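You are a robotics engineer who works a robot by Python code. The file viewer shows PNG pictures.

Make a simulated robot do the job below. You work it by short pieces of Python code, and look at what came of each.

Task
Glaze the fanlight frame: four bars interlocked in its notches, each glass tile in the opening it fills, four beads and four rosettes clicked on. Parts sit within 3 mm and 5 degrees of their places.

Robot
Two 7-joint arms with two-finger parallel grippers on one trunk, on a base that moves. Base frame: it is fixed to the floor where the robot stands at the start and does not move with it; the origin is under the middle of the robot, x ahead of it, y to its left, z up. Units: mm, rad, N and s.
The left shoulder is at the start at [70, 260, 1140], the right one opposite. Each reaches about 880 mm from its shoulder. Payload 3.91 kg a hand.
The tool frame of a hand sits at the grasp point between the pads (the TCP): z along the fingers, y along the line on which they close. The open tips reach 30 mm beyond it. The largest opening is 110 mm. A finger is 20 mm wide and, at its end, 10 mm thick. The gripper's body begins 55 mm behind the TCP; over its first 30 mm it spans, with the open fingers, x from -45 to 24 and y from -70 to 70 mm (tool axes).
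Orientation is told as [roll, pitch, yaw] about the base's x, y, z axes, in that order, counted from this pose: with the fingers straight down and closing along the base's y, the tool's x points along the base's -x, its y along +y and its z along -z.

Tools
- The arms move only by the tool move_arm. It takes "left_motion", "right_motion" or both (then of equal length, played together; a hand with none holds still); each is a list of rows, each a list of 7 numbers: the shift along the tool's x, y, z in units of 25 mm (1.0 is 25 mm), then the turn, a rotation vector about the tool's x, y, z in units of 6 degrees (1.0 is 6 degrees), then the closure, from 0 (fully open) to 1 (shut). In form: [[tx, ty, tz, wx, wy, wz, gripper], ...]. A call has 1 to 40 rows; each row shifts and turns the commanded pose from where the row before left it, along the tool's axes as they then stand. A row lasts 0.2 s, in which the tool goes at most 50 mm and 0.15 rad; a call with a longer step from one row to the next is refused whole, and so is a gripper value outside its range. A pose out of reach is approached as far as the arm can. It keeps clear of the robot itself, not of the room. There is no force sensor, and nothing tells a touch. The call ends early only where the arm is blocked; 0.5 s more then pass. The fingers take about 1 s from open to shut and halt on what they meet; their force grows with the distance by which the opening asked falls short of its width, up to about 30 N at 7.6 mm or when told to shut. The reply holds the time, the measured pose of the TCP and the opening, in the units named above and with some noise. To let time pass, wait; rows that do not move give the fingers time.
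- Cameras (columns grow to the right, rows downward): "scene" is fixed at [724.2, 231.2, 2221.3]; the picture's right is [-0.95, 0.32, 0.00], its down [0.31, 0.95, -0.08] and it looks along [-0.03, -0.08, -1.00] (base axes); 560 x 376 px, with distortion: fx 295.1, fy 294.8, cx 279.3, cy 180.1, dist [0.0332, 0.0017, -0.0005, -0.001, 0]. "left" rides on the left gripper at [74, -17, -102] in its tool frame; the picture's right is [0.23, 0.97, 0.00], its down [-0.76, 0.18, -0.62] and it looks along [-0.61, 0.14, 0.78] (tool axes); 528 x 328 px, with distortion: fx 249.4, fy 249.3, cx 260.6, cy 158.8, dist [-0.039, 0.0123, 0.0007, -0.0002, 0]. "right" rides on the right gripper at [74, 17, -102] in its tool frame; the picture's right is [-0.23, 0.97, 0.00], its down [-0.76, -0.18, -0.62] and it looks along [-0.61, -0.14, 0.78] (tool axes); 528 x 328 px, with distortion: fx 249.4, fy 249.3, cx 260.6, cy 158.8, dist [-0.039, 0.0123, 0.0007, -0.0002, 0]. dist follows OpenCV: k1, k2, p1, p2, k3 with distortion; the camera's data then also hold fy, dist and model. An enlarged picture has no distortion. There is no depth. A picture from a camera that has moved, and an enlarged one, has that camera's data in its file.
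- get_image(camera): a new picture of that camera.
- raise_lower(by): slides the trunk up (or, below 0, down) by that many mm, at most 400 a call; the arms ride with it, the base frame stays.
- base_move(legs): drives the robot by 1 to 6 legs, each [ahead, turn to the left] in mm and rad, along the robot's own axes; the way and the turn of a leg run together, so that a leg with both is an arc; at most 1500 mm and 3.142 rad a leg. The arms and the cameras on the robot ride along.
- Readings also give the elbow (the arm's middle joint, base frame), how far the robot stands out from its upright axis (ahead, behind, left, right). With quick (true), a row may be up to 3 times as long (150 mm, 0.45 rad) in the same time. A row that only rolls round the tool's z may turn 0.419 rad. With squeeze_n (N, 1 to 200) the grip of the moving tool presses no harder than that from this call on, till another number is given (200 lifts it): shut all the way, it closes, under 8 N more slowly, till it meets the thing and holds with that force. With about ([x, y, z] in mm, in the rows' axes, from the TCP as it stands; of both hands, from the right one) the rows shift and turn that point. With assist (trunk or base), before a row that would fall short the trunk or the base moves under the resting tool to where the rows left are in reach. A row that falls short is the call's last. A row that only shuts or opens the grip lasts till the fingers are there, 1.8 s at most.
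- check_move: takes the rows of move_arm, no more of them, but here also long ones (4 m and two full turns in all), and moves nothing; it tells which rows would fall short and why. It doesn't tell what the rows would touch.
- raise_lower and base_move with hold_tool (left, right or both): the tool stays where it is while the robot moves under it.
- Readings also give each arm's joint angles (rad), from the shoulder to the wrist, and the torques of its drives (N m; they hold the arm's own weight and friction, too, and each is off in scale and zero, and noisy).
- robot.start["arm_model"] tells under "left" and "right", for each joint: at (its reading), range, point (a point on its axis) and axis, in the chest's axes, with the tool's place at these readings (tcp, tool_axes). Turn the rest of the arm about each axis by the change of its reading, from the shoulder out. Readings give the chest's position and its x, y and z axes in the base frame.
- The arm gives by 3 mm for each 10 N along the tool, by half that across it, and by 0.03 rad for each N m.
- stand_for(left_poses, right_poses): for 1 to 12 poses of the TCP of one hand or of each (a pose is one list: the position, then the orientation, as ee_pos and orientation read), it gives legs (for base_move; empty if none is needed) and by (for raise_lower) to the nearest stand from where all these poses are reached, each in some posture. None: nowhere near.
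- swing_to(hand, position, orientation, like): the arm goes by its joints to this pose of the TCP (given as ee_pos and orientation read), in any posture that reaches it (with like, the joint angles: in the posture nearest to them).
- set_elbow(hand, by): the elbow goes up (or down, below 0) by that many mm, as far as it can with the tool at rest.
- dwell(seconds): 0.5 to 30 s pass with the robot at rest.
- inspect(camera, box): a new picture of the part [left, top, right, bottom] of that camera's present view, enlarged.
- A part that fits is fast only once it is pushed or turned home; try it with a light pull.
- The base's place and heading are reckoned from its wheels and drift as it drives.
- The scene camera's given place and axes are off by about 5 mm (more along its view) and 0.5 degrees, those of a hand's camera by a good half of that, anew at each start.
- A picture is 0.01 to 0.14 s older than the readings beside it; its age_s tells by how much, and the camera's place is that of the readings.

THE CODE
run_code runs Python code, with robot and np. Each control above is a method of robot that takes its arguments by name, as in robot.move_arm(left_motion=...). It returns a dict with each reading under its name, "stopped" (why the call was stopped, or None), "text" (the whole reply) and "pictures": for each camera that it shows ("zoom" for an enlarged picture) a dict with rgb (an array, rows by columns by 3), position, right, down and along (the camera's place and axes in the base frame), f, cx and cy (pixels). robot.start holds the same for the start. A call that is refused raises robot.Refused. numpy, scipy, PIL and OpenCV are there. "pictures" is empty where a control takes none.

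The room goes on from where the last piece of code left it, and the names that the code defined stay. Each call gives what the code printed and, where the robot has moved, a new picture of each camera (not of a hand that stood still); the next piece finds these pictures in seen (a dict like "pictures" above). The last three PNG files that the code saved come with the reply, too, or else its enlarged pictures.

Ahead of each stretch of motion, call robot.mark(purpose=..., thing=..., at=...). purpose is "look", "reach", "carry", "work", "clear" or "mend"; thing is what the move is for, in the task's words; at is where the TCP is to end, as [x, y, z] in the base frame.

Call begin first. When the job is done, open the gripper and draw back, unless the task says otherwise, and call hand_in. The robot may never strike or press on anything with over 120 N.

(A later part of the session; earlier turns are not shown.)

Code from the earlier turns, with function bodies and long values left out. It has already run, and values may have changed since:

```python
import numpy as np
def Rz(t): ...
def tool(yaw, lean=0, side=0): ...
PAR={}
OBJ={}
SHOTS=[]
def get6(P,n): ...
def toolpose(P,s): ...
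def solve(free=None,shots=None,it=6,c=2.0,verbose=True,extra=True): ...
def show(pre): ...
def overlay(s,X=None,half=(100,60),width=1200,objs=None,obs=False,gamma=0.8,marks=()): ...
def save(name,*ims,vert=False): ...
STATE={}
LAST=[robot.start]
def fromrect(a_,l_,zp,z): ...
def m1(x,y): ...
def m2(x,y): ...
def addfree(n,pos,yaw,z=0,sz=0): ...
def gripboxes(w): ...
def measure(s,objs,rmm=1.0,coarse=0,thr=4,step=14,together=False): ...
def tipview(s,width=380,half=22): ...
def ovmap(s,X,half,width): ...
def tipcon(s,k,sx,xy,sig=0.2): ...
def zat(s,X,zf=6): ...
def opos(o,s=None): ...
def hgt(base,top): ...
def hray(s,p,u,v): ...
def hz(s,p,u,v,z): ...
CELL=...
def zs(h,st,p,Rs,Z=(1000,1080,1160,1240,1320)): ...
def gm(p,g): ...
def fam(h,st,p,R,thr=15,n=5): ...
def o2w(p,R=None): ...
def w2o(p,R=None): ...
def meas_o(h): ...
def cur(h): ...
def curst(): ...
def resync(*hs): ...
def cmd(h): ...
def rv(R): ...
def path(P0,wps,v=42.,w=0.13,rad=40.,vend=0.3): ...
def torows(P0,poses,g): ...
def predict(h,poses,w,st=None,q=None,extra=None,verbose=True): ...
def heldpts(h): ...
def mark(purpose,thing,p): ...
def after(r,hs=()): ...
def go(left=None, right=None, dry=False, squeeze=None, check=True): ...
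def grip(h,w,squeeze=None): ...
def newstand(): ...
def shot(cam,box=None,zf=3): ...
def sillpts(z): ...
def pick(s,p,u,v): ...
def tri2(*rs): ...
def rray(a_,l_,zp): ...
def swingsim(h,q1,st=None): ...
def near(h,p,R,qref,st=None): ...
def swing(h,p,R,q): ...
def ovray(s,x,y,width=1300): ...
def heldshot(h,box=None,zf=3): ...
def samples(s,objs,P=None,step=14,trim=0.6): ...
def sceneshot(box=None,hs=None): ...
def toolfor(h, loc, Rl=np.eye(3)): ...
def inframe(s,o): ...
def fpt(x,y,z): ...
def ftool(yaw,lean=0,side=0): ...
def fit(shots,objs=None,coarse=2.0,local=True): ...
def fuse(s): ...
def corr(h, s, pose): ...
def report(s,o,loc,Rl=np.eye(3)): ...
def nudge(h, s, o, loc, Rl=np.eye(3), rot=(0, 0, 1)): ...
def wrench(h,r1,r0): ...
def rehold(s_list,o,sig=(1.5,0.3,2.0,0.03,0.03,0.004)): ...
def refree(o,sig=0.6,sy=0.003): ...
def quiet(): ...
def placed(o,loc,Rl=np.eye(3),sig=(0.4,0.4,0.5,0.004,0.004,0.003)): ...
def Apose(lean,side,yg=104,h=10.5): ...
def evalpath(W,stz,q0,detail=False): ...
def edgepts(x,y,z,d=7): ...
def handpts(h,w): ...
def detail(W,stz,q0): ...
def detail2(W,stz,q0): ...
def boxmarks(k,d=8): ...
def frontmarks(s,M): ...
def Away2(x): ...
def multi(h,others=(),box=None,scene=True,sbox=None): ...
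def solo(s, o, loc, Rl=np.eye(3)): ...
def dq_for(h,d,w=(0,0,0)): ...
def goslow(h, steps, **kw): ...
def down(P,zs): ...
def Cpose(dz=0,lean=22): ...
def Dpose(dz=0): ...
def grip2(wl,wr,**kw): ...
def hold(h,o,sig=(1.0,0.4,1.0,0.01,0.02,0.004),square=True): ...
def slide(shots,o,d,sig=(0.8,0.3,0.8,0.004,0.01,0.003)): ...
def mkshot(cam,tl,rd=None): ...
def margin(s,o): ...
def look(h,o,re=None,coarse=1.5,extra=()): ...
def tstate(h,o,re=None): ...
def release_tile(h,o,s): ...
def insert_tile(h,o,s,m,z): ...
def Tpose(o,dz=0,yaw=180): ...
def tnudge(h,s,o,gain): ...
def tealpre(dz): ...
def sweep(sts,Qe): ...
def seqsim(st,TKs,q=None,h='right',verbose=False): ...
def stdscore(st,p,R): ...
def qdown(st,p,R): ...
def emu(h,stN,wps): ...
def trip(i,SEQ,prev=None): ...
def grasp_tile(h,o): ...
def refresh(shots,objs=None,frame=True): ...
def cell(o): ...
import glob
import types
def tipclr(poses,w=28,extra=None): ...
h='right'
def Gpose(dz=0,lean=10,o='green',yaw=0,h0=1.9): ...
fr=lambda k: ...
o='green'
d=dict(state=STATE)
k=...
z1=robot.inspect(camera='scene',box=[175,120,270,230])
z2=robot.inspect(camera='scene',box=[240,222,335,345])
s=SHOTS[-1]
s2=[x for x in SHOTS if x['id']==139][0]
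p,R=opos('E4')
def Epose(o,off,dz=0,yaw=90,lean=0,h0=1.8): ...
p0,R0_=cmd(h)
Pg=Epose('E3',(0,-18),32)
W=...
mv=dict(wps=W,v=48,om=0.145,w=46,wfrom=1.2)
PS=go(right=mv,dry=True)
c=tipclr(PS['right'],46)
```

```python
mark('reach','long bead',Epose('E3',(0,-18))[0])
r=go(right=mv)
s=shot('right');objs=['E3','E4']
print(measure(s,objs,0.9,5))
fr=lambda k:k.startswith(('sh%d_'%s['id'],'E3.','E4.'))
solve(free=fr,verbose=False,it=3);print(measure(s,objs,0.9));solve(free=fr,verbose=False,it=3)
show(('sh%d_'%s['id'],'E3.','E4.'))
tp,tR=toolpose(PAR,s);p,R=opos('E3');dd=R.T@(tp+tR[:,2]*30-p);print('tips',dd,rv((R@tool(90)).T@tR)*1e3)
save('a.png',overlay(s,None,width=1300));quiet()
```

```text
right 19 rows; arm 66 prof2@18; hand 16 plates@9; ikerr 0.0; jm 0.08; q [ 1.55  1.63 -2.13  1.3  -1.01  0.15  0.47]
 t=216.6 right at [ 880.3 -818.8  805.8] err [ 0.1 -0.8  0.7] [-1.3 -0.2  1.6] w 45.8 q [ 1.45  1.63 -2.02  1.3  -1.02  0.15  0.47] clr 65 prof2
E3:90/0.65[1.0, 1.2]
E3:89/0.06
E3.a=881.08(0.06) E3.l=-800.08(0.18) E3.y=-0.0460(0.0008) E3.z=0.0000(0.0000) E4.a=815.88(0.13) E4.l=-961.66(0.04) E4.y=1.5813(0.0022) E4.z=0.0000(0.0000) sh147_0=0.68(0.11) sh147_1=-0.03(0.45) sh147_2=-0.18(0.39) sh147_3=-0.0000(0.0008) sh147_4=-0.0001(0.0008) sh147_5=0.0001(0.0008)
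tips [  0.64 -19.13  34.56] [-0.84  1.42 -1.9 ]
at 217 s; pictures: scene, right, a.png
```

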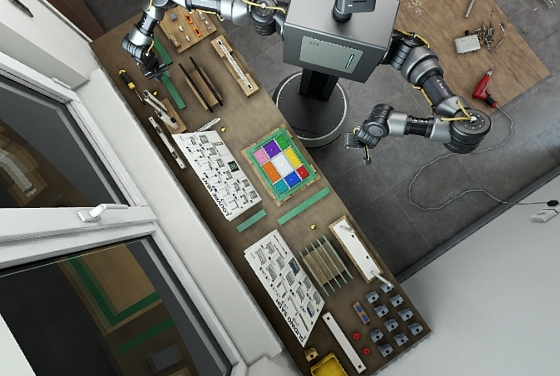

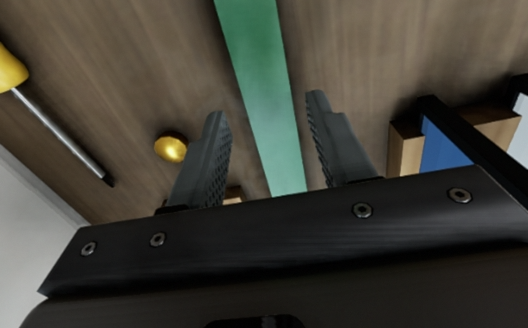

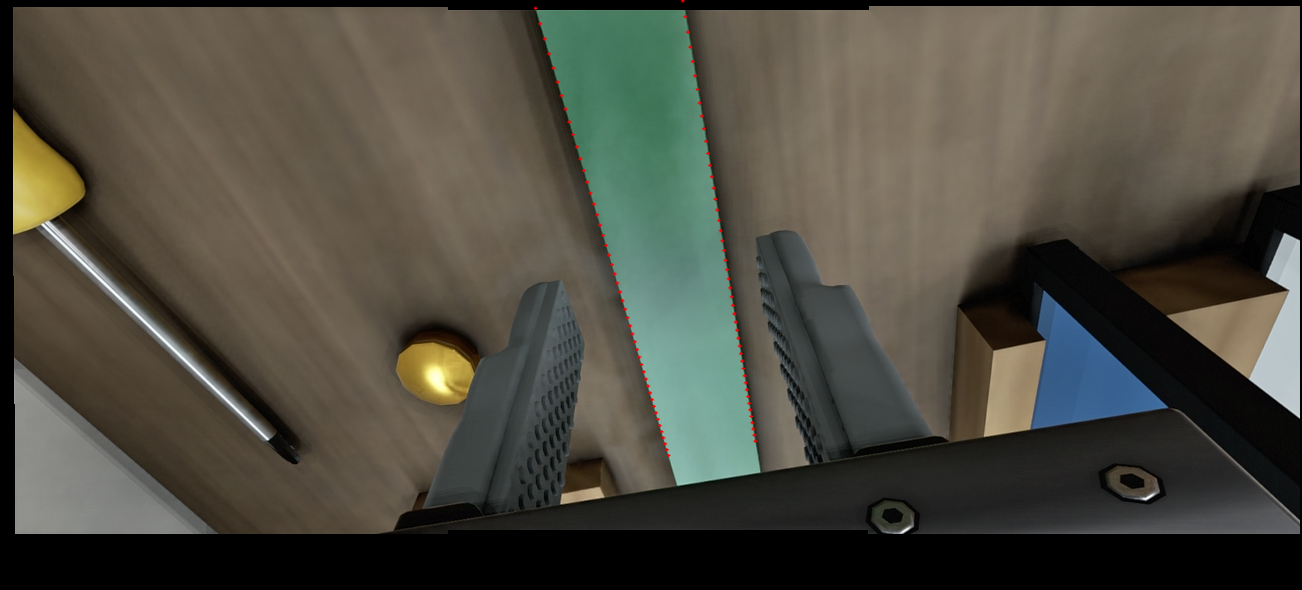

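```python
o='E3'
P=corr(h,s,Epose('E3',(0,-19)));P=(P[0],cmd(h)[1]);print(P[0]-cmd(h)[0])
r=go(right=dict(wps=[P],v=20),check=False)
s=shot(h)
for c in (2,0):
    m=measure(s,['E3'],0.9,c);solve(free=lambda k:k.startswith(('sh%d_'%s['id'],)),verbose=False,it=3)
tp,tR=toolpose(PAR,s);p,R=opos('E3');dd=R.T@(tp+tR[:,2]*30-p);print(m,'tips',dd,rv((R@tool(90)).T@tR)*1e3)
assert abs(dd[0])<3 and 0.3<dd[2]<3.6
r=grip(h,0);hold(h,o,(1.0,0.4,0.6,0.008,0.004,0.004));s=look(h,o,coarse=2);print();show(STATE[o][1]);print(STATE[o][2]);quiet()
```

```text
[ -0.66   0.11 -32.76]
 t=218.0 right at [ 880.9 -818.9  771.7] err [ 1.4 -0.9 -0.6] [-1.3 -0.2  1.6] w 45.8 q [ 1.36  1.57 -2.1   1.26 -0.86  0.21  0.52] clr 58 prof2
E3:72/0.03 tips [  0.99 -18.61   0.51] [-0.57  2.67 -2.09]
 t=218.9 right at [ 880.8 -818.6  771.4] err [ 1.2 -0.7 -0.9] [-1.3 -0.2  1.6] w 31.6 q [ 1.36  1.57 -2.1   1.26 -0.85  0.21  0.52] clr 58 prof2
 shot 149 E3:37/0.03 
h123E3_0=0.00(1.00) h123E3_1=-0.11(0.14) h123E3_2=-0.34(0.40) h123E3_3=0.0004(0.0078) h123E3_4=0.0007(0.0038) h123E3_5=0.0006(0.0021)
[-18.58   0.    30.1 ]
at 219 s; pictures: scene, right
```

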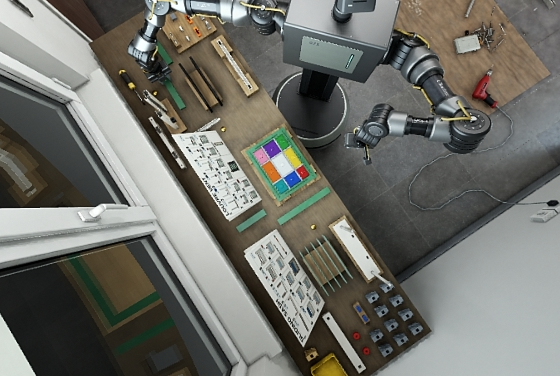

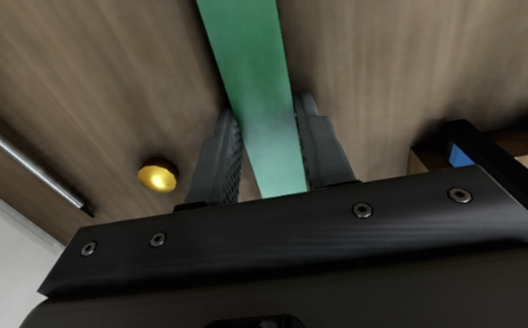

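```python
LOC={'E3':np.array([96.9,0,0]),'E1':np.array([-96.9,0,0]),'E4':np.array([0,-134.,0]),'E2':np.array([0,134.,0])}
p0,R0_=cmd(h);Pf=toolfor(h,LOC[o]+[0,0,24]);print(Pf[0])
W=[(p0+[0,0,50],R0_,30),(np.array([850,-730,895.]),tool(89),60),(np.array([828,-440,903.]),tool(90),80),(Pf[0]+[10,-30,45],Pf[1],40),Pf]
mv=dict(wps=W,v=48,om=0.145,tail=(-7,-12,-15,-15))
PS=go(right=mv,dry=True);c=tipclr(PS['right'],32,heldpts(h));print(c)
```

```text
[ 738.05 -154.08  822.74]
 right 23 rows; arm 62 prof2@0; hand 23 plates@10; ikerr 267.8; jm 0.06; q [-1.03  2.48  0.58  2.05 -0.55  0.05  1.96]
 check: every row is in reach
(23.0, 'plates', 10)
at 219 s; pictures: scene
```

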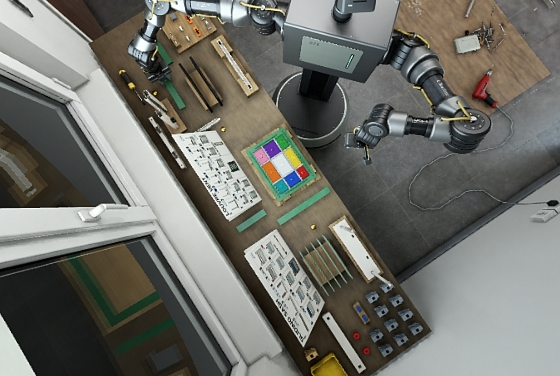

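```python
Qs=predict(h,PS['right'],32,extra=heldpts(h))
for q_,P_ in list(zip(Qs,PS['right']))[:14]: print(np.round(P_[0]),np.round(q_,2))
rows=torows(cmd(h),PS['right'],[1]*len(PS['right']));r_=robot.check_move(right_motion=rows);print(r_.keys());print(r_['text'][:600])
```

```text
right 23 rows; arm 62 prof2@0; hand 23 plates@10; ikerr 267.8; jm 0.06; q [-1.03  2.48  0.58  2.05 -0.55  0.05  1.96]
[ 880. -818.  790.] [ 1.41  1.61 -2.05  1.3  -0.95  0.17  0.49]
[ 877. -811.  823.] [ 1.49  1.66 -1.96  1.36 -1.11  0.1   0.47]
[ 867. -780.  854.] [ 1.55  1.7  -1.86  1.51 -1.26  0.02  0.55]
[ 856. -743.  879.] [ 1.59  1.7  -1.79  1.65 -1.37 -0.02  0.68]
[ 849. -701.  893.] [ 1.34  1.66 -1.52  1.77 -1.39 -0.02  0.84]
[ 844. -656.  897.] [ 0.51  1.6  -0.68  1.85 -1.41 -0.03  0.99]
[ 841. -610.  898.] [-0.59  2.17 -0.26  1.97 -0.55  0.15  1.31]
[ 837. -565.  900.] [-0.69  2.23 -0.12  1.99 -0.57  0.14  1.43]
[ 834. -520.  901.] [-0.79  2.3   0.01  2.   -0.57  0.14  1.54]
[ 829. -474.  901.] [-0.86  2.39  0.11  2.   -0.56  0.14  1.64]
[ 821. -430.  899.] [-0.93  2.48  0.2   1.98 -0.56  0.15  1.75]
[ 811. -385.  895.] [-1.03  2.48  0.42  1.95 -0.7   0.14  1.81]
[ 797. -342.  890.] [-1.03  2.48  0.49  1.97 -0.71  0.13  1.86]
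[ 784. -299.  884.] [-1.03  2.48  0.56  2.   -0.72  0.12  1.9 ]
dict_keys(['stopped', 'text', 'every row is in reach', 'pictures'])
every row is in reach
at 219 s; pictures: scene
```

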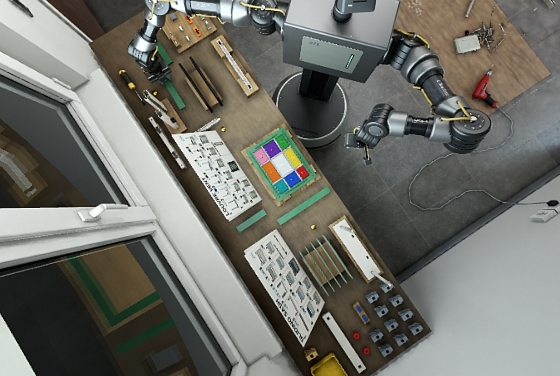

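```python
for via in ([(858,-730,850),(838,-560,880),(822,-400,890)],[(855,-730,840),(836,-560,865),(822,-400,885)]):
    W=[(p0+[0,0,40],R0_,25)]+[(np.array(v,float),tool(89.5),70) for v in via]+[(Pf[0]+[10,-30,45],Pf[1],40),Pf]
    mv=dict(wps=W,v=48,om=0.145,tail=(-7,-12,-15,-15))
    PS=go(right=mv,dry=True);c=tipclr(PS['right'],32,heldpts(h));print(c)
    Qs=predict(h,PS['right'],32,extra=heldpts(h),verbose=False);print(np.round(Qs[:12,[0,1,2,4]].T,2))
```

```text
right 22 rows; arm 57 prof2@2; hand 6 LV@5; ikerr 0.1; jm 0.09; q [ 1.44  0.28 -1.81  1.31 -1.27 -0.05  1.76]
 check: every row is in reach
(5.7, 'LV', 5)
[[ 1.41  1.48  1.52  1.55  1.57  1.59  1.6   1.6   1.6   1.6   1.59  1.58]
 [ 1.61  1.66  1.66  1.64  1.58  1.5   1.41  1.3   1.19  1.07  0.96  0.84]
 [-2.05 -1.97 -1.91 -1.87 -1.85 -1.84 -1.82 -1.81 -1.8  -1.79 -1.78 -1.78]
 [-0.95 -1.1  -1.19 -1.25 -1.3  -1.33 -1.35 -1.37 -1.38 -1.38 -1.38 -1.38]]
 right 22 rows; arm 55 prof2@2; hand 2 LV@5; ikerr 0.1; jm 0.10; q [ 1.45  0.28 -1.83  1.31 -1.26 -0.04  1.76]
 check: every row is in reach
(1.6, 'LV', 5)
[[ 1.41  1.48  1.52  1.54  1.56  1.57  1.58  1.59  1.59  1.6   1.59  1.58]
 [ 1.61  1.66  1.66  1.63  1.57  1.49  1.4   1.29  1.18  1.07  0.95  0.83]
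 [-2.05 -1.97 -1.92 -1.9  -1.88 -1.87 -1.85 -1.84 -1.83 -1.82 -1.8  -1.79]
 [-0.95 -1.09 -1.16 -1.22 -1.25 -1.28 -1.31 -1.33 -1.34 -1.36 -1.36 -1.36]]
at 219 s; pictures: scene
```

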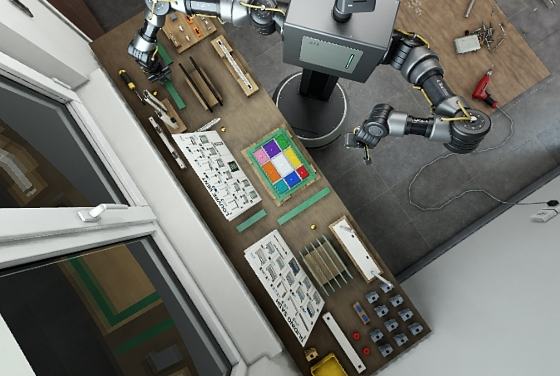

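```python
via=[(862,-740,855,94),(842,-560,888,98),(815,-400,892,95)]
W=[(p0+[0,0,40],R0_,25)]+[(np.array(v[:3],float),tool(v[3]),70) for v in via]+[(Pf[0]+[10,-30,45],Pf[1],40),Pf]
mv=dict(wps=W,v=48,om=0.145,tail=(-7,-12,-15,-15))
PS=go(right=mv,dry=True);c=tipclr(PS['right'],32,heldpts(h));print(c)
Qs=predict(h,PS['right'],32,extra=heldpts(h),verbose=False);print(np.round(Qs[:12,[0,1,2,4]].T,2))
if c[0]>17 and abs(Qs[-1,0]-1.45)<0.3:
    mark('carry','long bead',toolfor(h,LOC[o])[0]);r=go(right=mv)
    s=look(h,o,coarse=2);print();report(s,o,LOC[o])
    s2=sceneshot(hs=s);print(measure(s2,['F',o],1.2,3))
    save('a.png',overlay(s,fpt(97,-18,0),(110,70),1100));save('b.png',overlay(s2,fpt(40,0,0),(220,220),1000));quiet()
```

```text
right 22 rows; arm 60 prof2@2; hand 24 LV@5; ikerr 0.1; jm 0.07; q [ 1.43  0.28 -1.8   1.31 -1.28 -0.06  1.75]
 check: every row is in reach
(23.9, 'LV', 5)
[[ 1.42  1.48  1.53  1.56  1.58  1.59  1.6   1.61  1.6   1.6   1.59  1.58]
 [ 1.61  1.66  1.67  1.64  1.58  1.51  1.41  1.31  1.2   1.08  0.96  0.84]
 [-2.05 -1.96 -1.89 -1.85 -1.83 -1.82 -1.8  -1.79 -1.79 -1.78 -1.77 -1.76]
 [-0.95 -1.1  -1.21 -1.28 -1.32 -1.36 -1.38 -1.39 -1.39 -1.4  -1.39 -1.39]]
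 right 22 rows; arm 60 prof2@2; hand 24 LV@5; ikerr 0.1; jm 0.07; q [ 1.43  0.28 -1.8   1.31 -1.28 -0.06  1.75]
 t=223.7 right at [ 739.4 -154.7  806.6] err [ 1.4 -0.6 -1.1] [-3.7 -0.5  2.5] w 31.6 q [ 1.49  0.26 -1.93  1.32 -1.18  0.02  1.79] clr 87 trunk
 shot 150 E3:37/0.05 
E3 off [1.07 0.01 7.86] rot mrad [-4.1 -0.5  1.1]
F:134/0.14[0.0, 0.0] E3:22/0.11[0.0, 0.0]
at 224 s; pictures: scene, right, a.png, b.png
```

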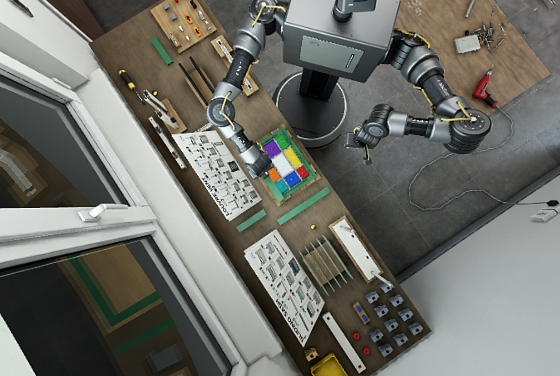

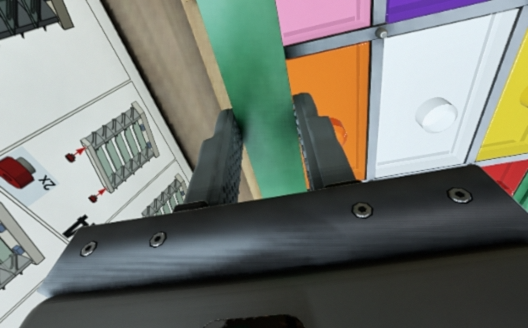

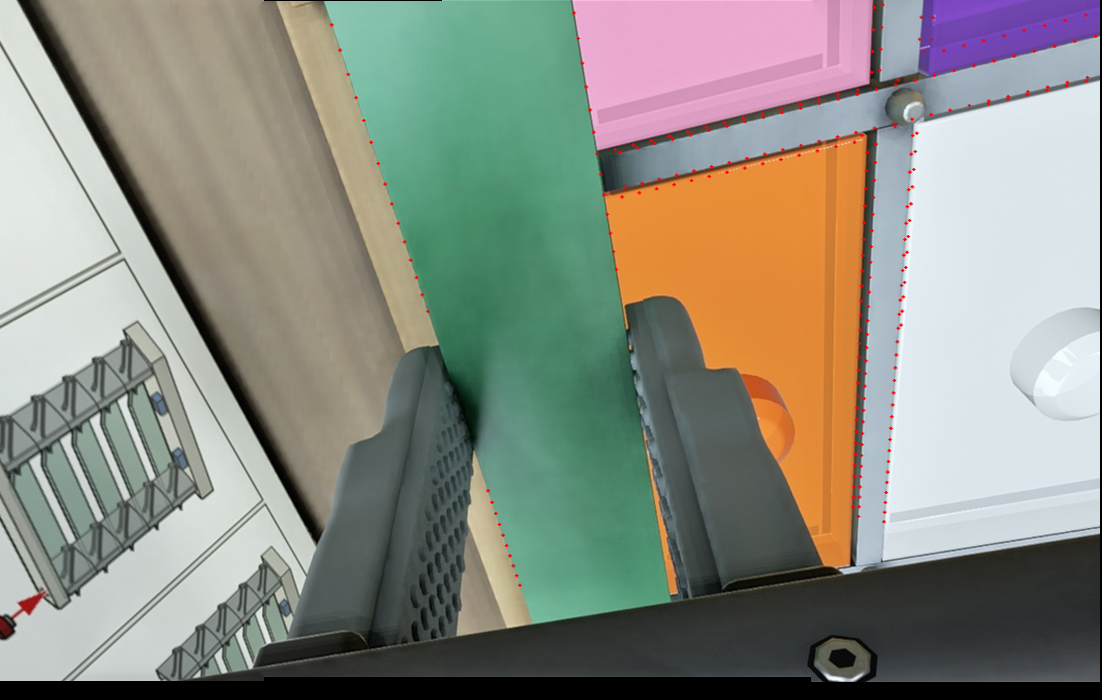

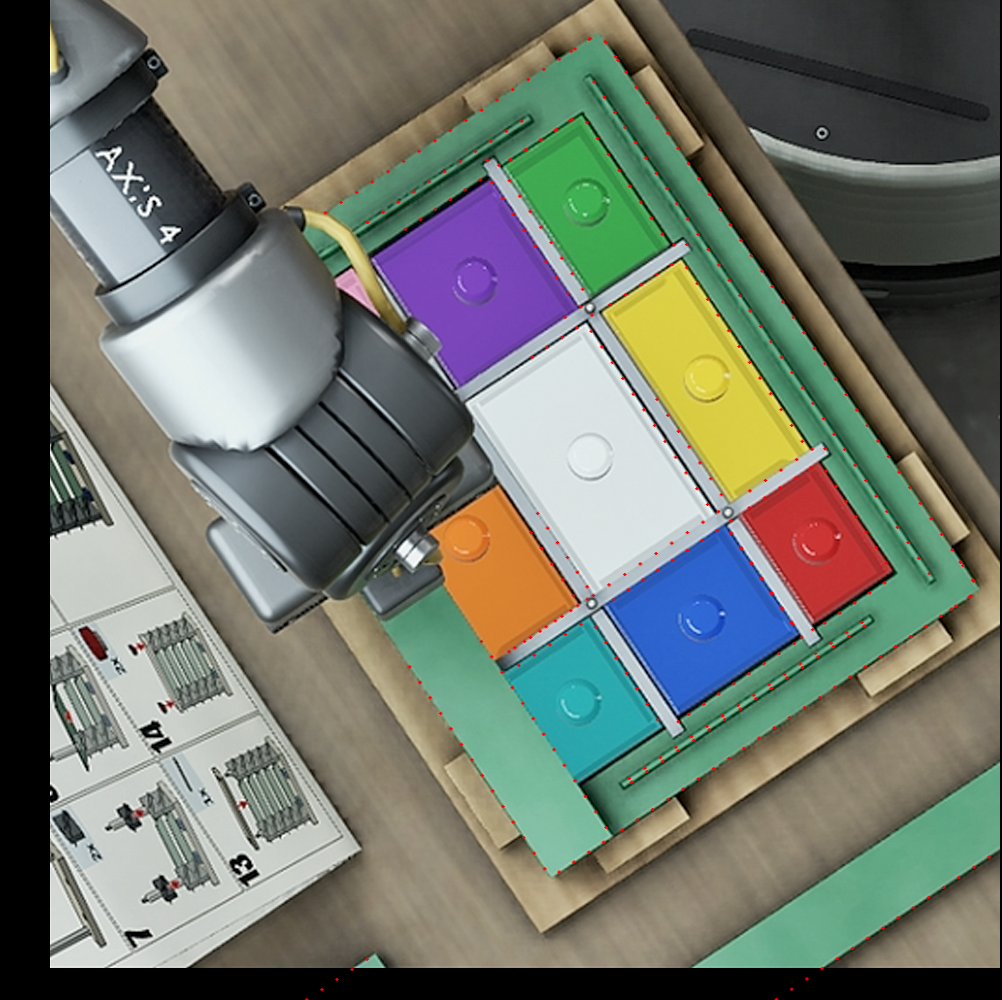

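```python
def bfit(s,s2,o,coarse=1.5,nprev=2):
    objs=[k for k in s['state'] if k in('F','A','B','C','D',o) or (k[0]=='E' and s['state'][k][0]=='in')]
    for k in list(s['obs']): s['obs'][k]=np.zeros((0,6))
    key=s['state'][o][1];sh=[x for x in SHOTS if o in x['state'] and x['state'][o][1]==key and x['cam']!='scene' and x is not s][-nprev:] if nprev else []
    sh=sh+[s];pre=tuple('sh%d_'%x['id'] for x in sh)+(key,);fr=lambda k:k.startswith(pre);al=sh+([s2] if s2 else [])
    for c in (coarse,0):
        m=measure(s,objs,0.8,c,together=False)
        m2=measure(s2,[o],1.2,c) if s2 else ''
        solve(free=fr,shots=al,verbose=False,extra=False)
    return m,m2
def bstate(h,o,re=None,scene=True,Rl=np.eye(3)):
    s=shot(h)
    if re: rehold([s],o,re)
    s2=sceneshot(hs=s) if scene else None
    m=bfit(s,s2,o);print(' ',*m);t,R=inframe(s,o);L=PAR['e_L'] if o in('E1','E3') else PAR['e_S'];ax=np.array([0,1.,0]) if o in('E1','E3') else np.array([1.,0,0])
    ends=np.array([t+R@ax*k*L-(LOC[o]+Rl@ax*k*L) for k in (-1,1)]);print('   off',np.round(t-LOC[o],2),'rot',np.round(rv(R@Rl.T)*1e3,1),'ends',np.round(ends,2).tolist())
    s['s2']=s2;return s,ends
print(bfit(s,s2,o));report(s,o,LOC[o]);show((STATE[o][1],'sh%d_'%s['id']))
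solo(s2,o,LOC[o])
save('b.png',overlay(s2,fpt(97,140,18),(35,35),600,obs=True),overlay(s2,fpt(97,140,18),(35,35),600,objs=[]));quiet()
```

```text
('A:57/0.12 B:55/0.04 C:3/0.16 D:70/0.07 E3:37/0.07', 'E3:22/0.11')
E3 off [1.22 0.08 8.21] rot mrad [-3.2 -0.9  2.2]
h123E3_0=-0.22(0.29) h123E3_1=-0.06(0.10) h123E3_2=-0.53(0.33) h123E3_3=0.0011(0.0078) h123E3_4=-0.0002(0.0036) h123E3_5=-0.0000(0.0012) sh150_0=0.37(0.08) sh150_1=0.42(0.09) sh150_2=0.02(0.19) sh150_3=0.0003(0.0007) sh150_4=0.0001(0.0008) sh150_5=-0.0005(0.0006)
   scene 151 [ 1.17 -0.01  8.21] yaw 1.4 sd 0.55 0.34 5.3
at 224 s; pictures: b.png
```

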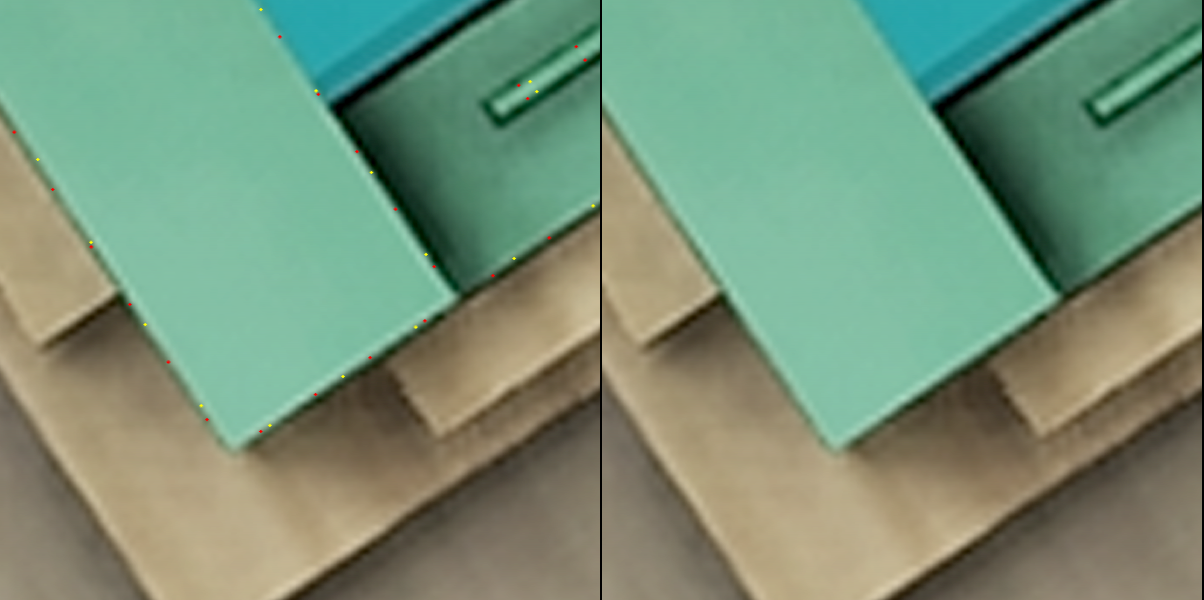

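```python
def bnudge(h,s,o,gain,gr=None,Rl=np.eye(3),tilt=0.0):
    t,R=inframe(s,o);c=LOC[o];loc=np.r_[t[:2]+gain*(c[:2]-t[:2]),0];return nudge(h,s,o,loc,Rl,rot=(tilt,tilt,gain if gr is None else gr))
P=bnudge(h,s,o,0.6,tilt=0.5);r=goslow(h,down(P,[7.0,6.2]));s,e=bstate(h,o);quiet()
```

```text
t=224.4 right at [ 739.  -155.2  805.4] err [ 1.7 -1.1 -0.3] [-5.3 -0.9  3.8] w 31.6 q [ 1.49  0.26 -1.93  1.32 -1.18  0.01  1.79] clr 87 trunk
  A:57/0.12 B:53/0.07 C:2/0.15 D:71/0.08 E3:37/0.05 E3:22/0.17
   off [ 1.02 -0.59  6.54] rot [-2.4 -1.2  2.3] ends [[1.37, -0.59, 6.9], [0.68, -0.59, 6.18]]
at 224 s; pictures: scene
```

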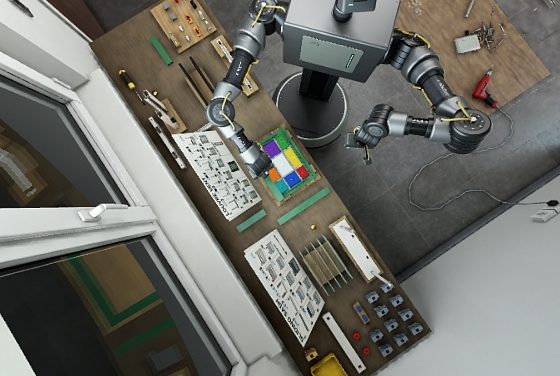

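```python
P=bnudge(h,s,o,0.8,tilt=0.5);r=goslow(h,down(P,[6.1,5.8]));s,e=bstate(h,o);quiet()
```

```text
t=225.0 right at [ 738.4 -153.3  804.1] err [ 1.9  0.4 -0.8] [-6.5 -1.5  5.6] w 31.6 q [ 1.48  0.26 -1.93  1.32 -1.18  0.01  1.79] clr 86 trunk
  A:57/0.09 B:51/0.05 C:2/0.22 D:69/0.10 E3:37/0.04 E3:22/0.13
   off [0.47 0.09 5.27] rot [-3.1 -0.8  1.5] ends [[0.7, 0.09, 5.74], [0.24, 0.09, 4.79]]
at 225 s; pictures: scene
```

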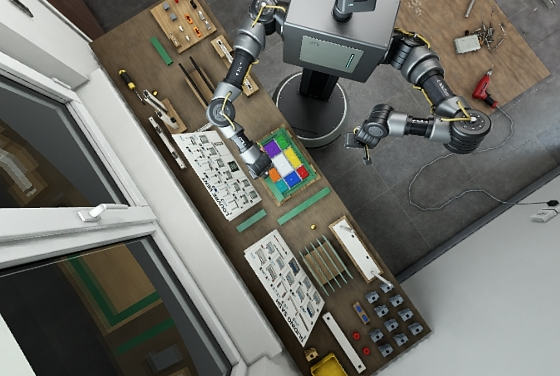

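```python
r0=LAST[0]
P=bnudge(h,s,o,0.6,tilt=0.3);r=goslow(h,down(P,[4.5,3.3,2.2]));print(wrench(h,r,r0));s,e=bstate(h,o,(0.3,0.15,0.3,0.004,0.01,0.002));quiet()
```

```text
t=225.9 right at [ 739.  -154.2  800.6] err [ 2.8 -0.4 -1.2] [-7.4 -1.7  6.6] w 31.6 q [ 1.48  0.26 -1.93  1.31 -1.18  0.01  1.79] clr 86 trunk
(array([ 2.5,  3.3, -1.9]), array([-0.89,  0.56,  0.09]))
  A:56/0.09 B:47/0.05 C:2/0.29 D:72/0.05 E3:37/0.04 E3:22/0.11
   off [ 0.09 -0.42  2.57] rot [-2.7 -0.9  1.9] ends [[0.38, -0.42, 2.97], [-0.19, -0.42, 2.16]]
at 226 s; pictures: scene
```

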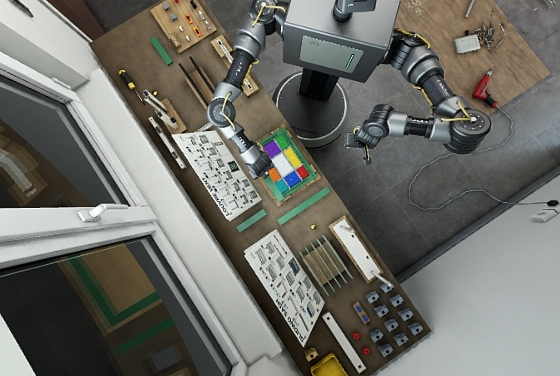

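```python
mark('work','long bead',toolfor(h,LOC[o])[0])
P=bnudge(h,s,o,0.3,tilt=0.0);r=goslow(h,down(P,[1.0,-0.5,-2,-3.5]));print(wrench(h,r,r0));s,e=bstate(h,o,(0.3,0.15,0.5,0.004,0.01,0.002))
print(STATE[o][2]+get6(PAR,STATE[o][1])[:3])
save('a.png',overlay(s,fpt(97,-18,0),(110,70),1100));quiet()
```

```text
t=226.8 right at [ 738.6 -154.7  799.3] err [ 2.5 -1.   3.5] [-3.4 -1.7  4.1] w 31.6 q [ 1.47  0.26 -1.93  1.3  -1.17  0.01  1.78] clr 86 trunk
(array([-0.6, -9. , 12.2]), array([ 1.79, -0.22,  0.29]))
  A:56/0.10 B:44/0.05 C:1/0.10 D:70/0.05 E3:37/0.03 E3:22/0.11
   off [ 0.25 -0.06  1.03] rot [ 2.4 -1.2 -0.3] ends [[0.2, -0.06, 0.67], [0.3, -0.06, 1.39]]
[-18.83  -0.07  29.37]
at 227 s; pictures: scene, a.png
```

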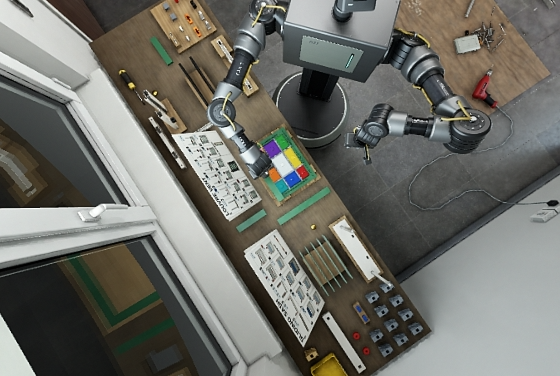

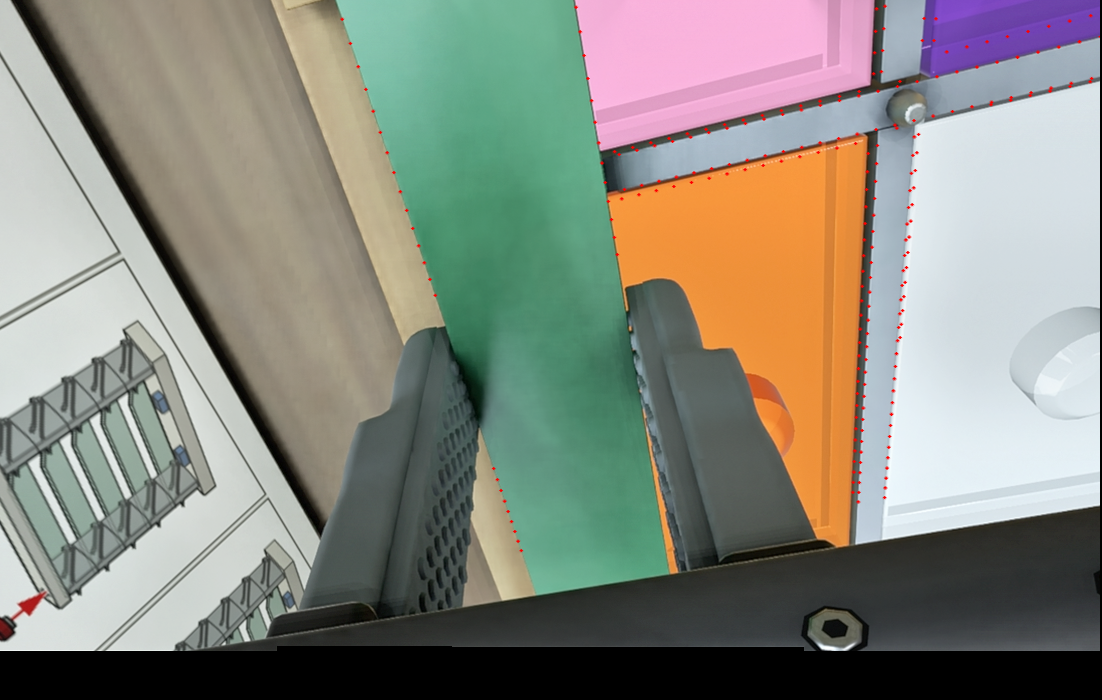

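```python
r=goslow(h,down(P,[-5.2,-6.6,-7.5]));print(wrench(h,r,r0));s,e=bstate(h,o,(0.3,0.15,0.8,0.004,0.01,0.002))
print(STATE[o][2]+get6(PAR,STATE[o][1])[:3]);tp,tR=toolpose(PAR,s);Ft,FR=opos('F');print('tips',FR.T@(tp+tR[:,2]*30-Ft));quiet()
```

```text
t=227.7 right at [ 738.4 -154.8  799.2] err [ 2.2 -1.1  7.4] [-4.5 -6.7  1.1] w 31.6 q [ 1.49  0.25 -1.96  1.31 -1.15  0.02  1.8 ] clr 85 trunk
(array([ 3.3, -2.8, 16. ]), array([0.18, 0.05, 0.26]))
  A:56/0.10 B:43/0.05 C:1/0.26 D:70/0.06 E3:37/0.02 E3:22/0.09
   off [ 0.28 -0.01  1.11] rot [ 2.6 -6.1 -0.5] ends [[0.2, -0.01, 0.72], [0.36, -0.01, 1.51]]
[-18.83  -0.07  29.25]
tips [ 97.06 -18.85   0.39]
at 228 s; pictures: scene
```

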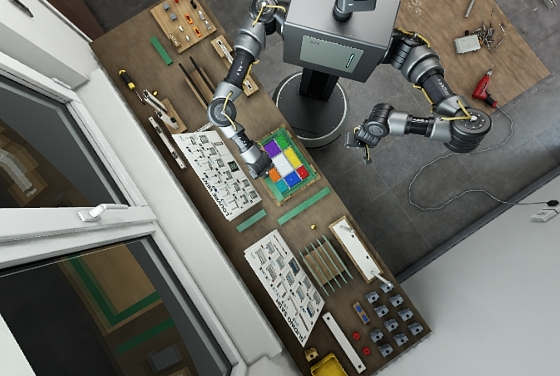

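```python
g=robot.get_image(camera='left');save('a.png',np.asarray(g['pictures']['left']['rgb']))
print(cur('left'))
```

```text
(array([ 373.46,   -1.57, 1039.83]), array([[ 0.62,  0.78,  0.01],
       [ 0.78, -0.62, -0.  ],
       [ 0.  ,  0.01, -1.  ]]))
at 228 s; pictures: a.png
```

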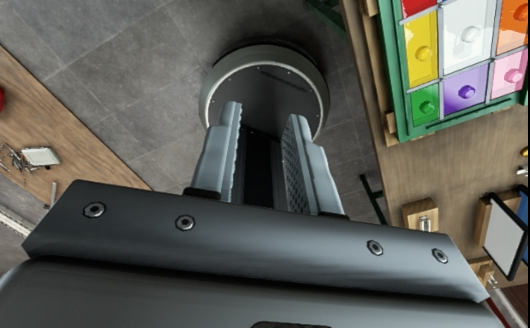

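```python
r=goslow(h,down(P,[-3,0.5,2.8,4.0]));print(wrench(h,r,r0));s,e=bstate(h,o,(0.3,0.15,0.5,0.004,0.01,0.002))
print(STATE[o][2]+get6(PAR,STATE[o][1])[:3]);tp,tR=toolpose(PAR,s);Ft,FR=opos('F');print('tips',FR.T@(tp+tR[:,2]*30-Ft));show('sh%d_'%s['id']);quiet()
```

```text
t=228.7 right at [ 738.5 -154.7  799.2] err [ 2.4 -1.  -4.1] [-4.5 -4.7  1.1] w 31.6 q [ 1.49  0.26 -1.96  1.33 -1.16  0.01  1.81] clr 86 trunk
(array([ 1.9,  1. , -6.8]), array([-0.35, -0.14, -0.02]))
  A:56/0.09 B:43/0.05 C:1/0.21 D:70/0.05 E3:37/0.03 E3:22/0.14
   off [ 0.26 -0.01  1.08] rot [ 3.6 -5.1  0.2] ends [[0.29, -0.01, 0.54], [0.23, -0.01, 1.61]]
[-18.84  -0.04  29.23]
tips [ 97.07 -18.85   0.33]
sh162_0=0.43(0.08) sh162_1=-0.02(0.09) sh162_2=0.48(0.18) sh162_3=0.0003(0.0008) sh162_4=0.0003(0.0008) sh162_5=0.0003(0.0006)
at 229 s; pictures: scene
```

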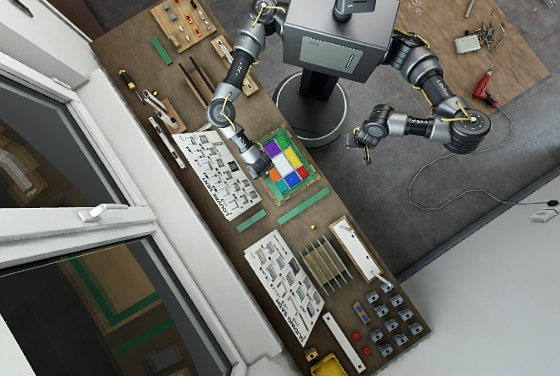

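```python
t,R=inframe(s,o);mark('clear','long bead',cur(h)[0]+[0,0,45]);r=grip(h,42);placed(o,[t[0],t[1],0.8],np.eye(3),sig=(0.4,0.4,0.6,0.003,0.005,0.003))
p0,R0_=cmd(h);Pg=Epose('E4',(-28,0),32,yaw=0,h0=2.2)
W=[(p0+[0,0,40],R0_,25),(np.array([808,-420,890.]),tool(90),80),(np.array([852,-620,880.]),tool(90),80),(np.array([848,-850,850.]),tool(90),60),(Pg[0]+[0,0,22],Pg[1],25),Pg]
mv=dict(wps=W,v=48,om=0.145,w=46,wfrom=1.2)
PS=go(right=mv,dry=True);c=tipclr(PS['right'],46);print(c);assert c[0]>15
Qs=predict(h,PS['right'],46,verbose=False);assert abs(Qs[-1,0]-1.3)<0.5
mark('reach','short bead',Epose('E4',(-28,0),yaw=0)[0]);r=go(right=mv)
o='E4';s=shot('right');objs=['E4']
print(measure(s,objs,0.9,5))
fr=lambda k:k.startswith(('sh%d_'%s['id'],'E4.'))
solve(free=fr,verbose=False,it=3);print(measure(s,objs,0.9));solve(free=fr,verbose=False,it=3)
show(('sh%d_'%s['id'],'E4.'))
tp,tR=toolpose(PAR,s);p,R=opos('E4');dd=R.T@(tp+tR[:,2]*30-p);print('tips',dd,rv((R@tool(0)).T@tR)*1e3)
save('a.png',overlay(s,None,width=1300));quiet()
```

```text
t=229.6 right at [ 737.9 -153.6  801.3] err [ 1.8  0.1 -2. ] [1.6 1.2 0.1] w 41.5 q [ 1.49  0.26 -1.95  1.33 -1.16  0.02  1.81] clr 87 trunk
 right 22 rows; arm 79 prof2@13; hand 18 plates@9; ikerr 0.1; jm 0.11; q [ 1.79  1.8  -2.37  0.89 -1.06  0.32 -0.11]
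 check: every row is in reach
(18.4, 'plates', 9)
 right 22 rows; arm 79 prof2@13; hand 18 plates@9; ikerr 0.1; jm 0.11; q [ 1.79  1.8  -2.37  0.89 -1.06  0.32 -0.11]
 t=234.4 right at [ 818.3 -989.6  806.1] err [2.1 0.  0.7] [-0.3  0.9 -2.9] w 45.6 q [ 1.5   1.76 -2.3   0.95 -0.88  0.44  0.05] clr 115 tray
E4:86/0.16[0.2, 1.6]
E4:87/0.04
E4.a=815.93(0.09) E4.l=-961.65(0.04) E4.y=1.5820(0.0015) E4.z=0.0000(0.0000) sh164_0=-0.04(0.15) sh164_1=-1.12(0.10) sh164_2=-0.27(0.38) sh164_3=-0.0002(0.0008) sh164_4=0.0000(0.0008) sh164_5=-0.0001(0.0008)
tips [-29.22  -2.52  35.34] [-1.77  1.74  3.38]
at 234 s; pictures: scene, right, a.png
```

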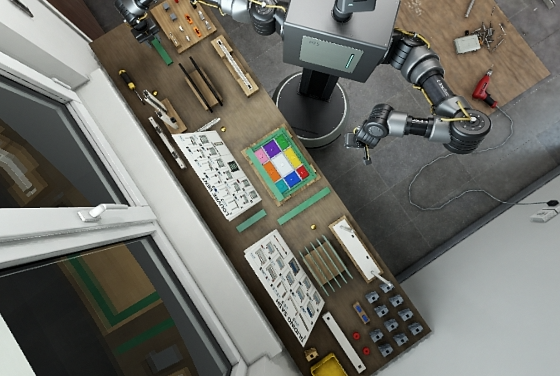

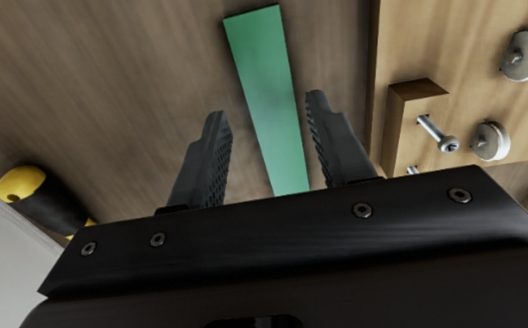

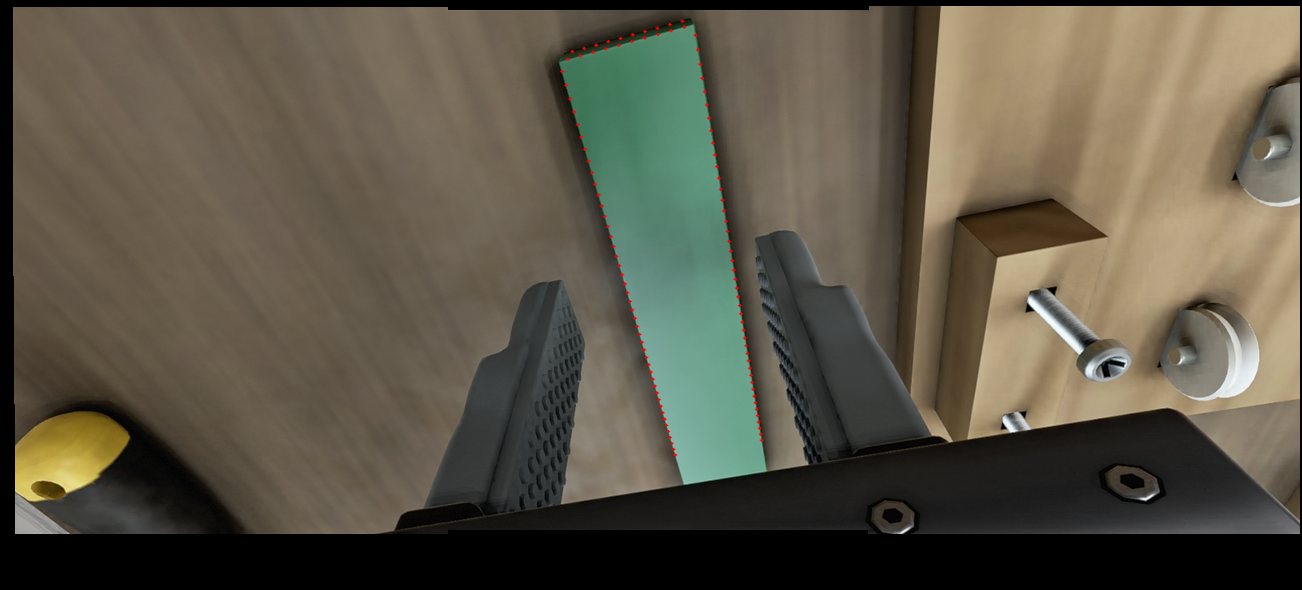

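```python
P=corr(h,s,Epose('E4',(-31,0),yaw=0,h0=2.4));print(P[0]-cmd(h)[0])
r=go(right=dict(wps=[P],v=20),check=False)
s=shot(h)
for c in (2.5,0):
    m=measure(s,[o],0.9,c);solve(free=lambda k:k.startswith(('sh%d_'%s['id'],)),verbose=False,it=3)
tp,tR=toolpose(PAR,s);p,R=opos(o);dd=R.T@(tp+tR[:,2]*30-p);print(m,'tips',dd,rv((R@tool(0)).T@tR)*1e3)
assert abs(dd[1])<3.5 and 0.3<dd[2]<4
r=grip(h,0);hold(h,o,(1.0,0.4,0.6,0.008,0.004,0.004));s=look(h,o,coarse=2);print();show(STATE[o][1]);print(STATE[o][2]);quiet()
k=STATE[o];STATE[o]=k[:3]+(k[3]@Rz(np.pi),)+k[4:]
p0,R0_=cmd(h);Pf=toolfor(h,LOC[o]+[0,0,28]);print(Pf[0],Pf[1][:,0])
via=[(845,-850,850,90),(855,-640,885,100),(800,-440,893,135)]
W=[(p0+[0,0,40],R0_,25)]+[(np.array(v[:3],float),tool(v[3]),70) for v in via]+[(Pf[0]+[5,-12,35],Pf[1],30),Pf]
mv=dict(wps=W,v=48,om=0.145,tail=(-7,-12,-15,-15))
PS=go(right=mv,dry=True);c=tipclr(PS['right'],32,heldpts(h));print(c)
```

```text
[ -2.55  -1.86 -32.94]
 t=235.7 right at [ 816.7 -991.4  772.6] err [3.1 0.1 0.1] [-1.1  4.7  1.7] w 45.6 q [ 1.46  1.69 -2.55  0.96 -0.57  0.55  0.26] clr 84 tray
E4:71/0.11 tips [-31.19   0.34   0.28] [-3.14  0.16 -4.62]
Traceback (most recent call last):
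  File "code157", line 7, in <module>
    assert abs(dd[1])<3.5 and 0.3<dd[2]<4
           ^^^^^^^^^^^^^^^^^^^^^^^^^^^^^^
AssertionError
at 236 s; pictures: scene, right, 2050_zoom.png, 2051_zoom.png, 2052_zoom.png
```

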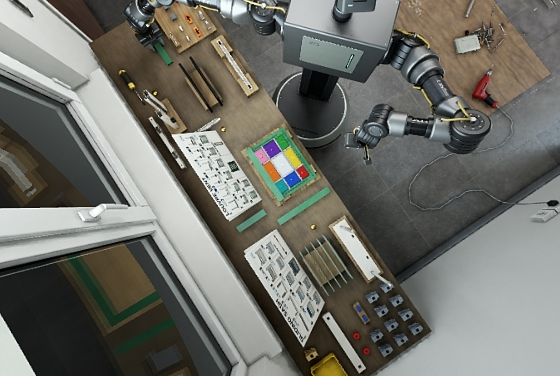

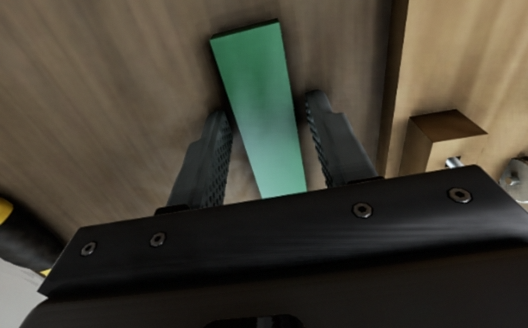

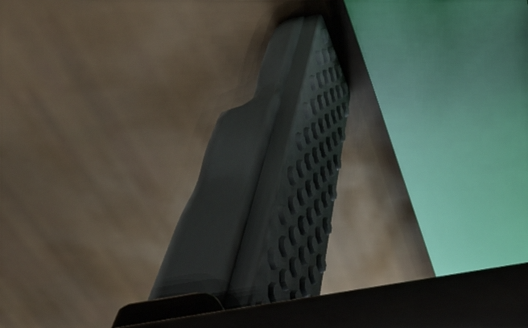

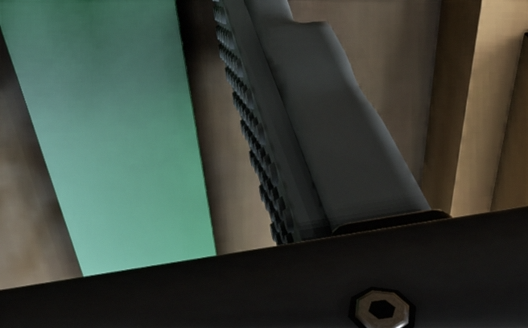

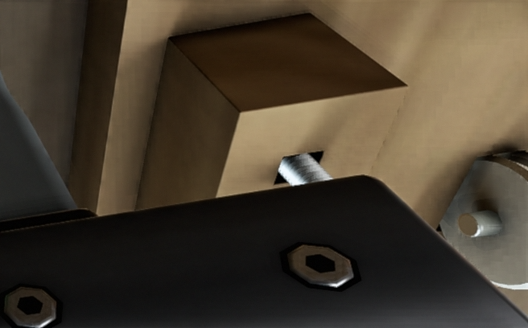

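```python
r=grip(h,0);hold(h,o,(1.0,0.4,0.8,0.008,0.004,0.004));s=look(h,o,coarse=2);print();show(STATE[o][1]);print(STATE[o][2]);quiet()
k=STATE[o];STATE[o]=k[:3]+(k[3]@Rz(np.pi),)+k[4:]
p0,R0_=cmd(h);Pf=toolfor(h,LOC[o]+[0,0,30]);print(Pf[0],Pf[1][:,0])
via=[(845,-850,850,90),(855,-640,885,100),(800,-440,893,135)]
W=[(p0+[0,0,40],R0_,25)]+[(np.array(v[:3],float),tool(v[3]),70) for v in via]+[(Pf[0]+[5,-12,35],Pf[1],30),Pf]
mv=dict(wps=W,v=48,om=0.145,tail=(-7,-13,-17,-17))
PS=go(right=mv,dry=True);c=tipclr(PS['right'],32,heldpts(h));print(c)
```

```text
t=236.9 right at [ 816.2 -991.4  772.6] err [2.6 0.1 0.1] [-1.1  4.7  1.7] w 31.6 q [ 1.46  1.69 -2.55  0.96 -0.57  0.55  0.26] clr 84 tray
 shot 166 E4:43/0.07 
h134E4_0=-1.41(0.12) h134E4_1=-0.21(0.16) h134E4_2=-1.45(0.47) h134E4_3=0.0012(0.0077) h134E4_4=0.0036(0.0037) h134E4_5=0.0010(0.0021)
[-29.73   0.    31.42]
[ 671.41 -269.04  828.81] [ 1.   -0.01 -0.  ]
 right 25 rows; arm 80 prof2@7; hand 24 plates@10; ikerr 0.1; jm 0.06; q [ 1.43  0.52 -1.83  1.93 -1.3  -0.23  0.55]
 check: every row is in reach
(20.3, 'plates', 11)
at 237 s; pictures: scene, right
```

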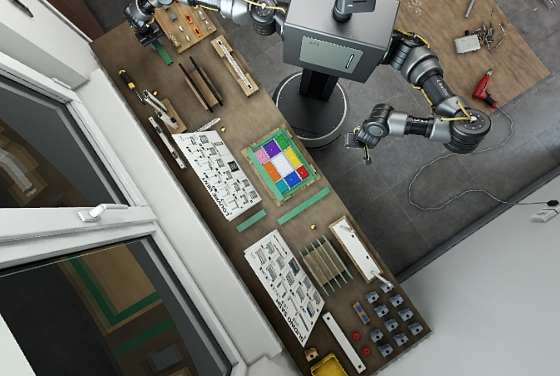

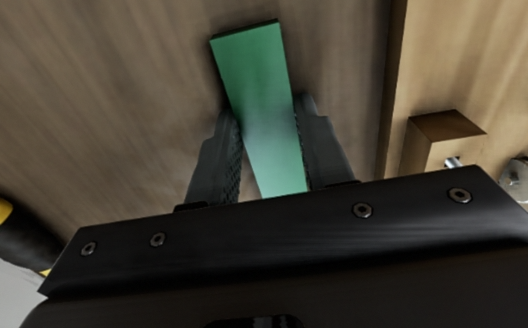

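```python
Pf=toolfor(h,LOC[o]+[-1.5,0,30])
W=[(p0+[0,0,40],R0_,25)]+[(np.array(v[:3],float),tool(v[3]),70) for v in via]+[(Pf[0]+[5,-12,35],Pf[1],30),Pf]
mv=dict(wps=W,v=48,om=0.145,tail=(-7,-13,-17,-17))
mark('carry','short bead',toolfor(h,LOC[o])[0]);r=go(right=mv)
s,e=bstate(h,o);solo(s['s2'],o,LOC[o])
save('a.png',overlay(s,fpt(45,-125,0),(100,65),1100));save('b.png',overlay(s['s2'],fpt(0,-30,0),(200,200),900));quiet()
```

```text
right 25 rows; arm 80 prof2@7; hand 24 plates@10; ikerr 0.1; jm 0.06; q [ 1.43  0.52 -1.83  1.94 -1.3  -0.23  0.55]
 t=242.4 right at [ 673.1 -270.1  809.3] err [ 3.2 -1.  -2.5] [-2.1 -0.5 -3.5] w 31.6 q [ 1.52  0.49 -1.99  1.94 -1.17 -0.19  0.56] clr 117 trunk
  A:82/0.12 C:19/0.09 D:52/0.15 E3:52/0.05 E4:43/0.06 E4:10/0.12
   off [ 1.2  -1.36 11.82] rot [-2.9  0.4 -1.6] ends [[1.2, -1.23, 11.86], [1.2, -1.48, 11.79]]
   scene 168 [ 1.12 -1.42 11.82] yaw -2.0 sd 1.52 1.46 8.9
at 242 s; pictures: scene, right, a.png, b.png
```

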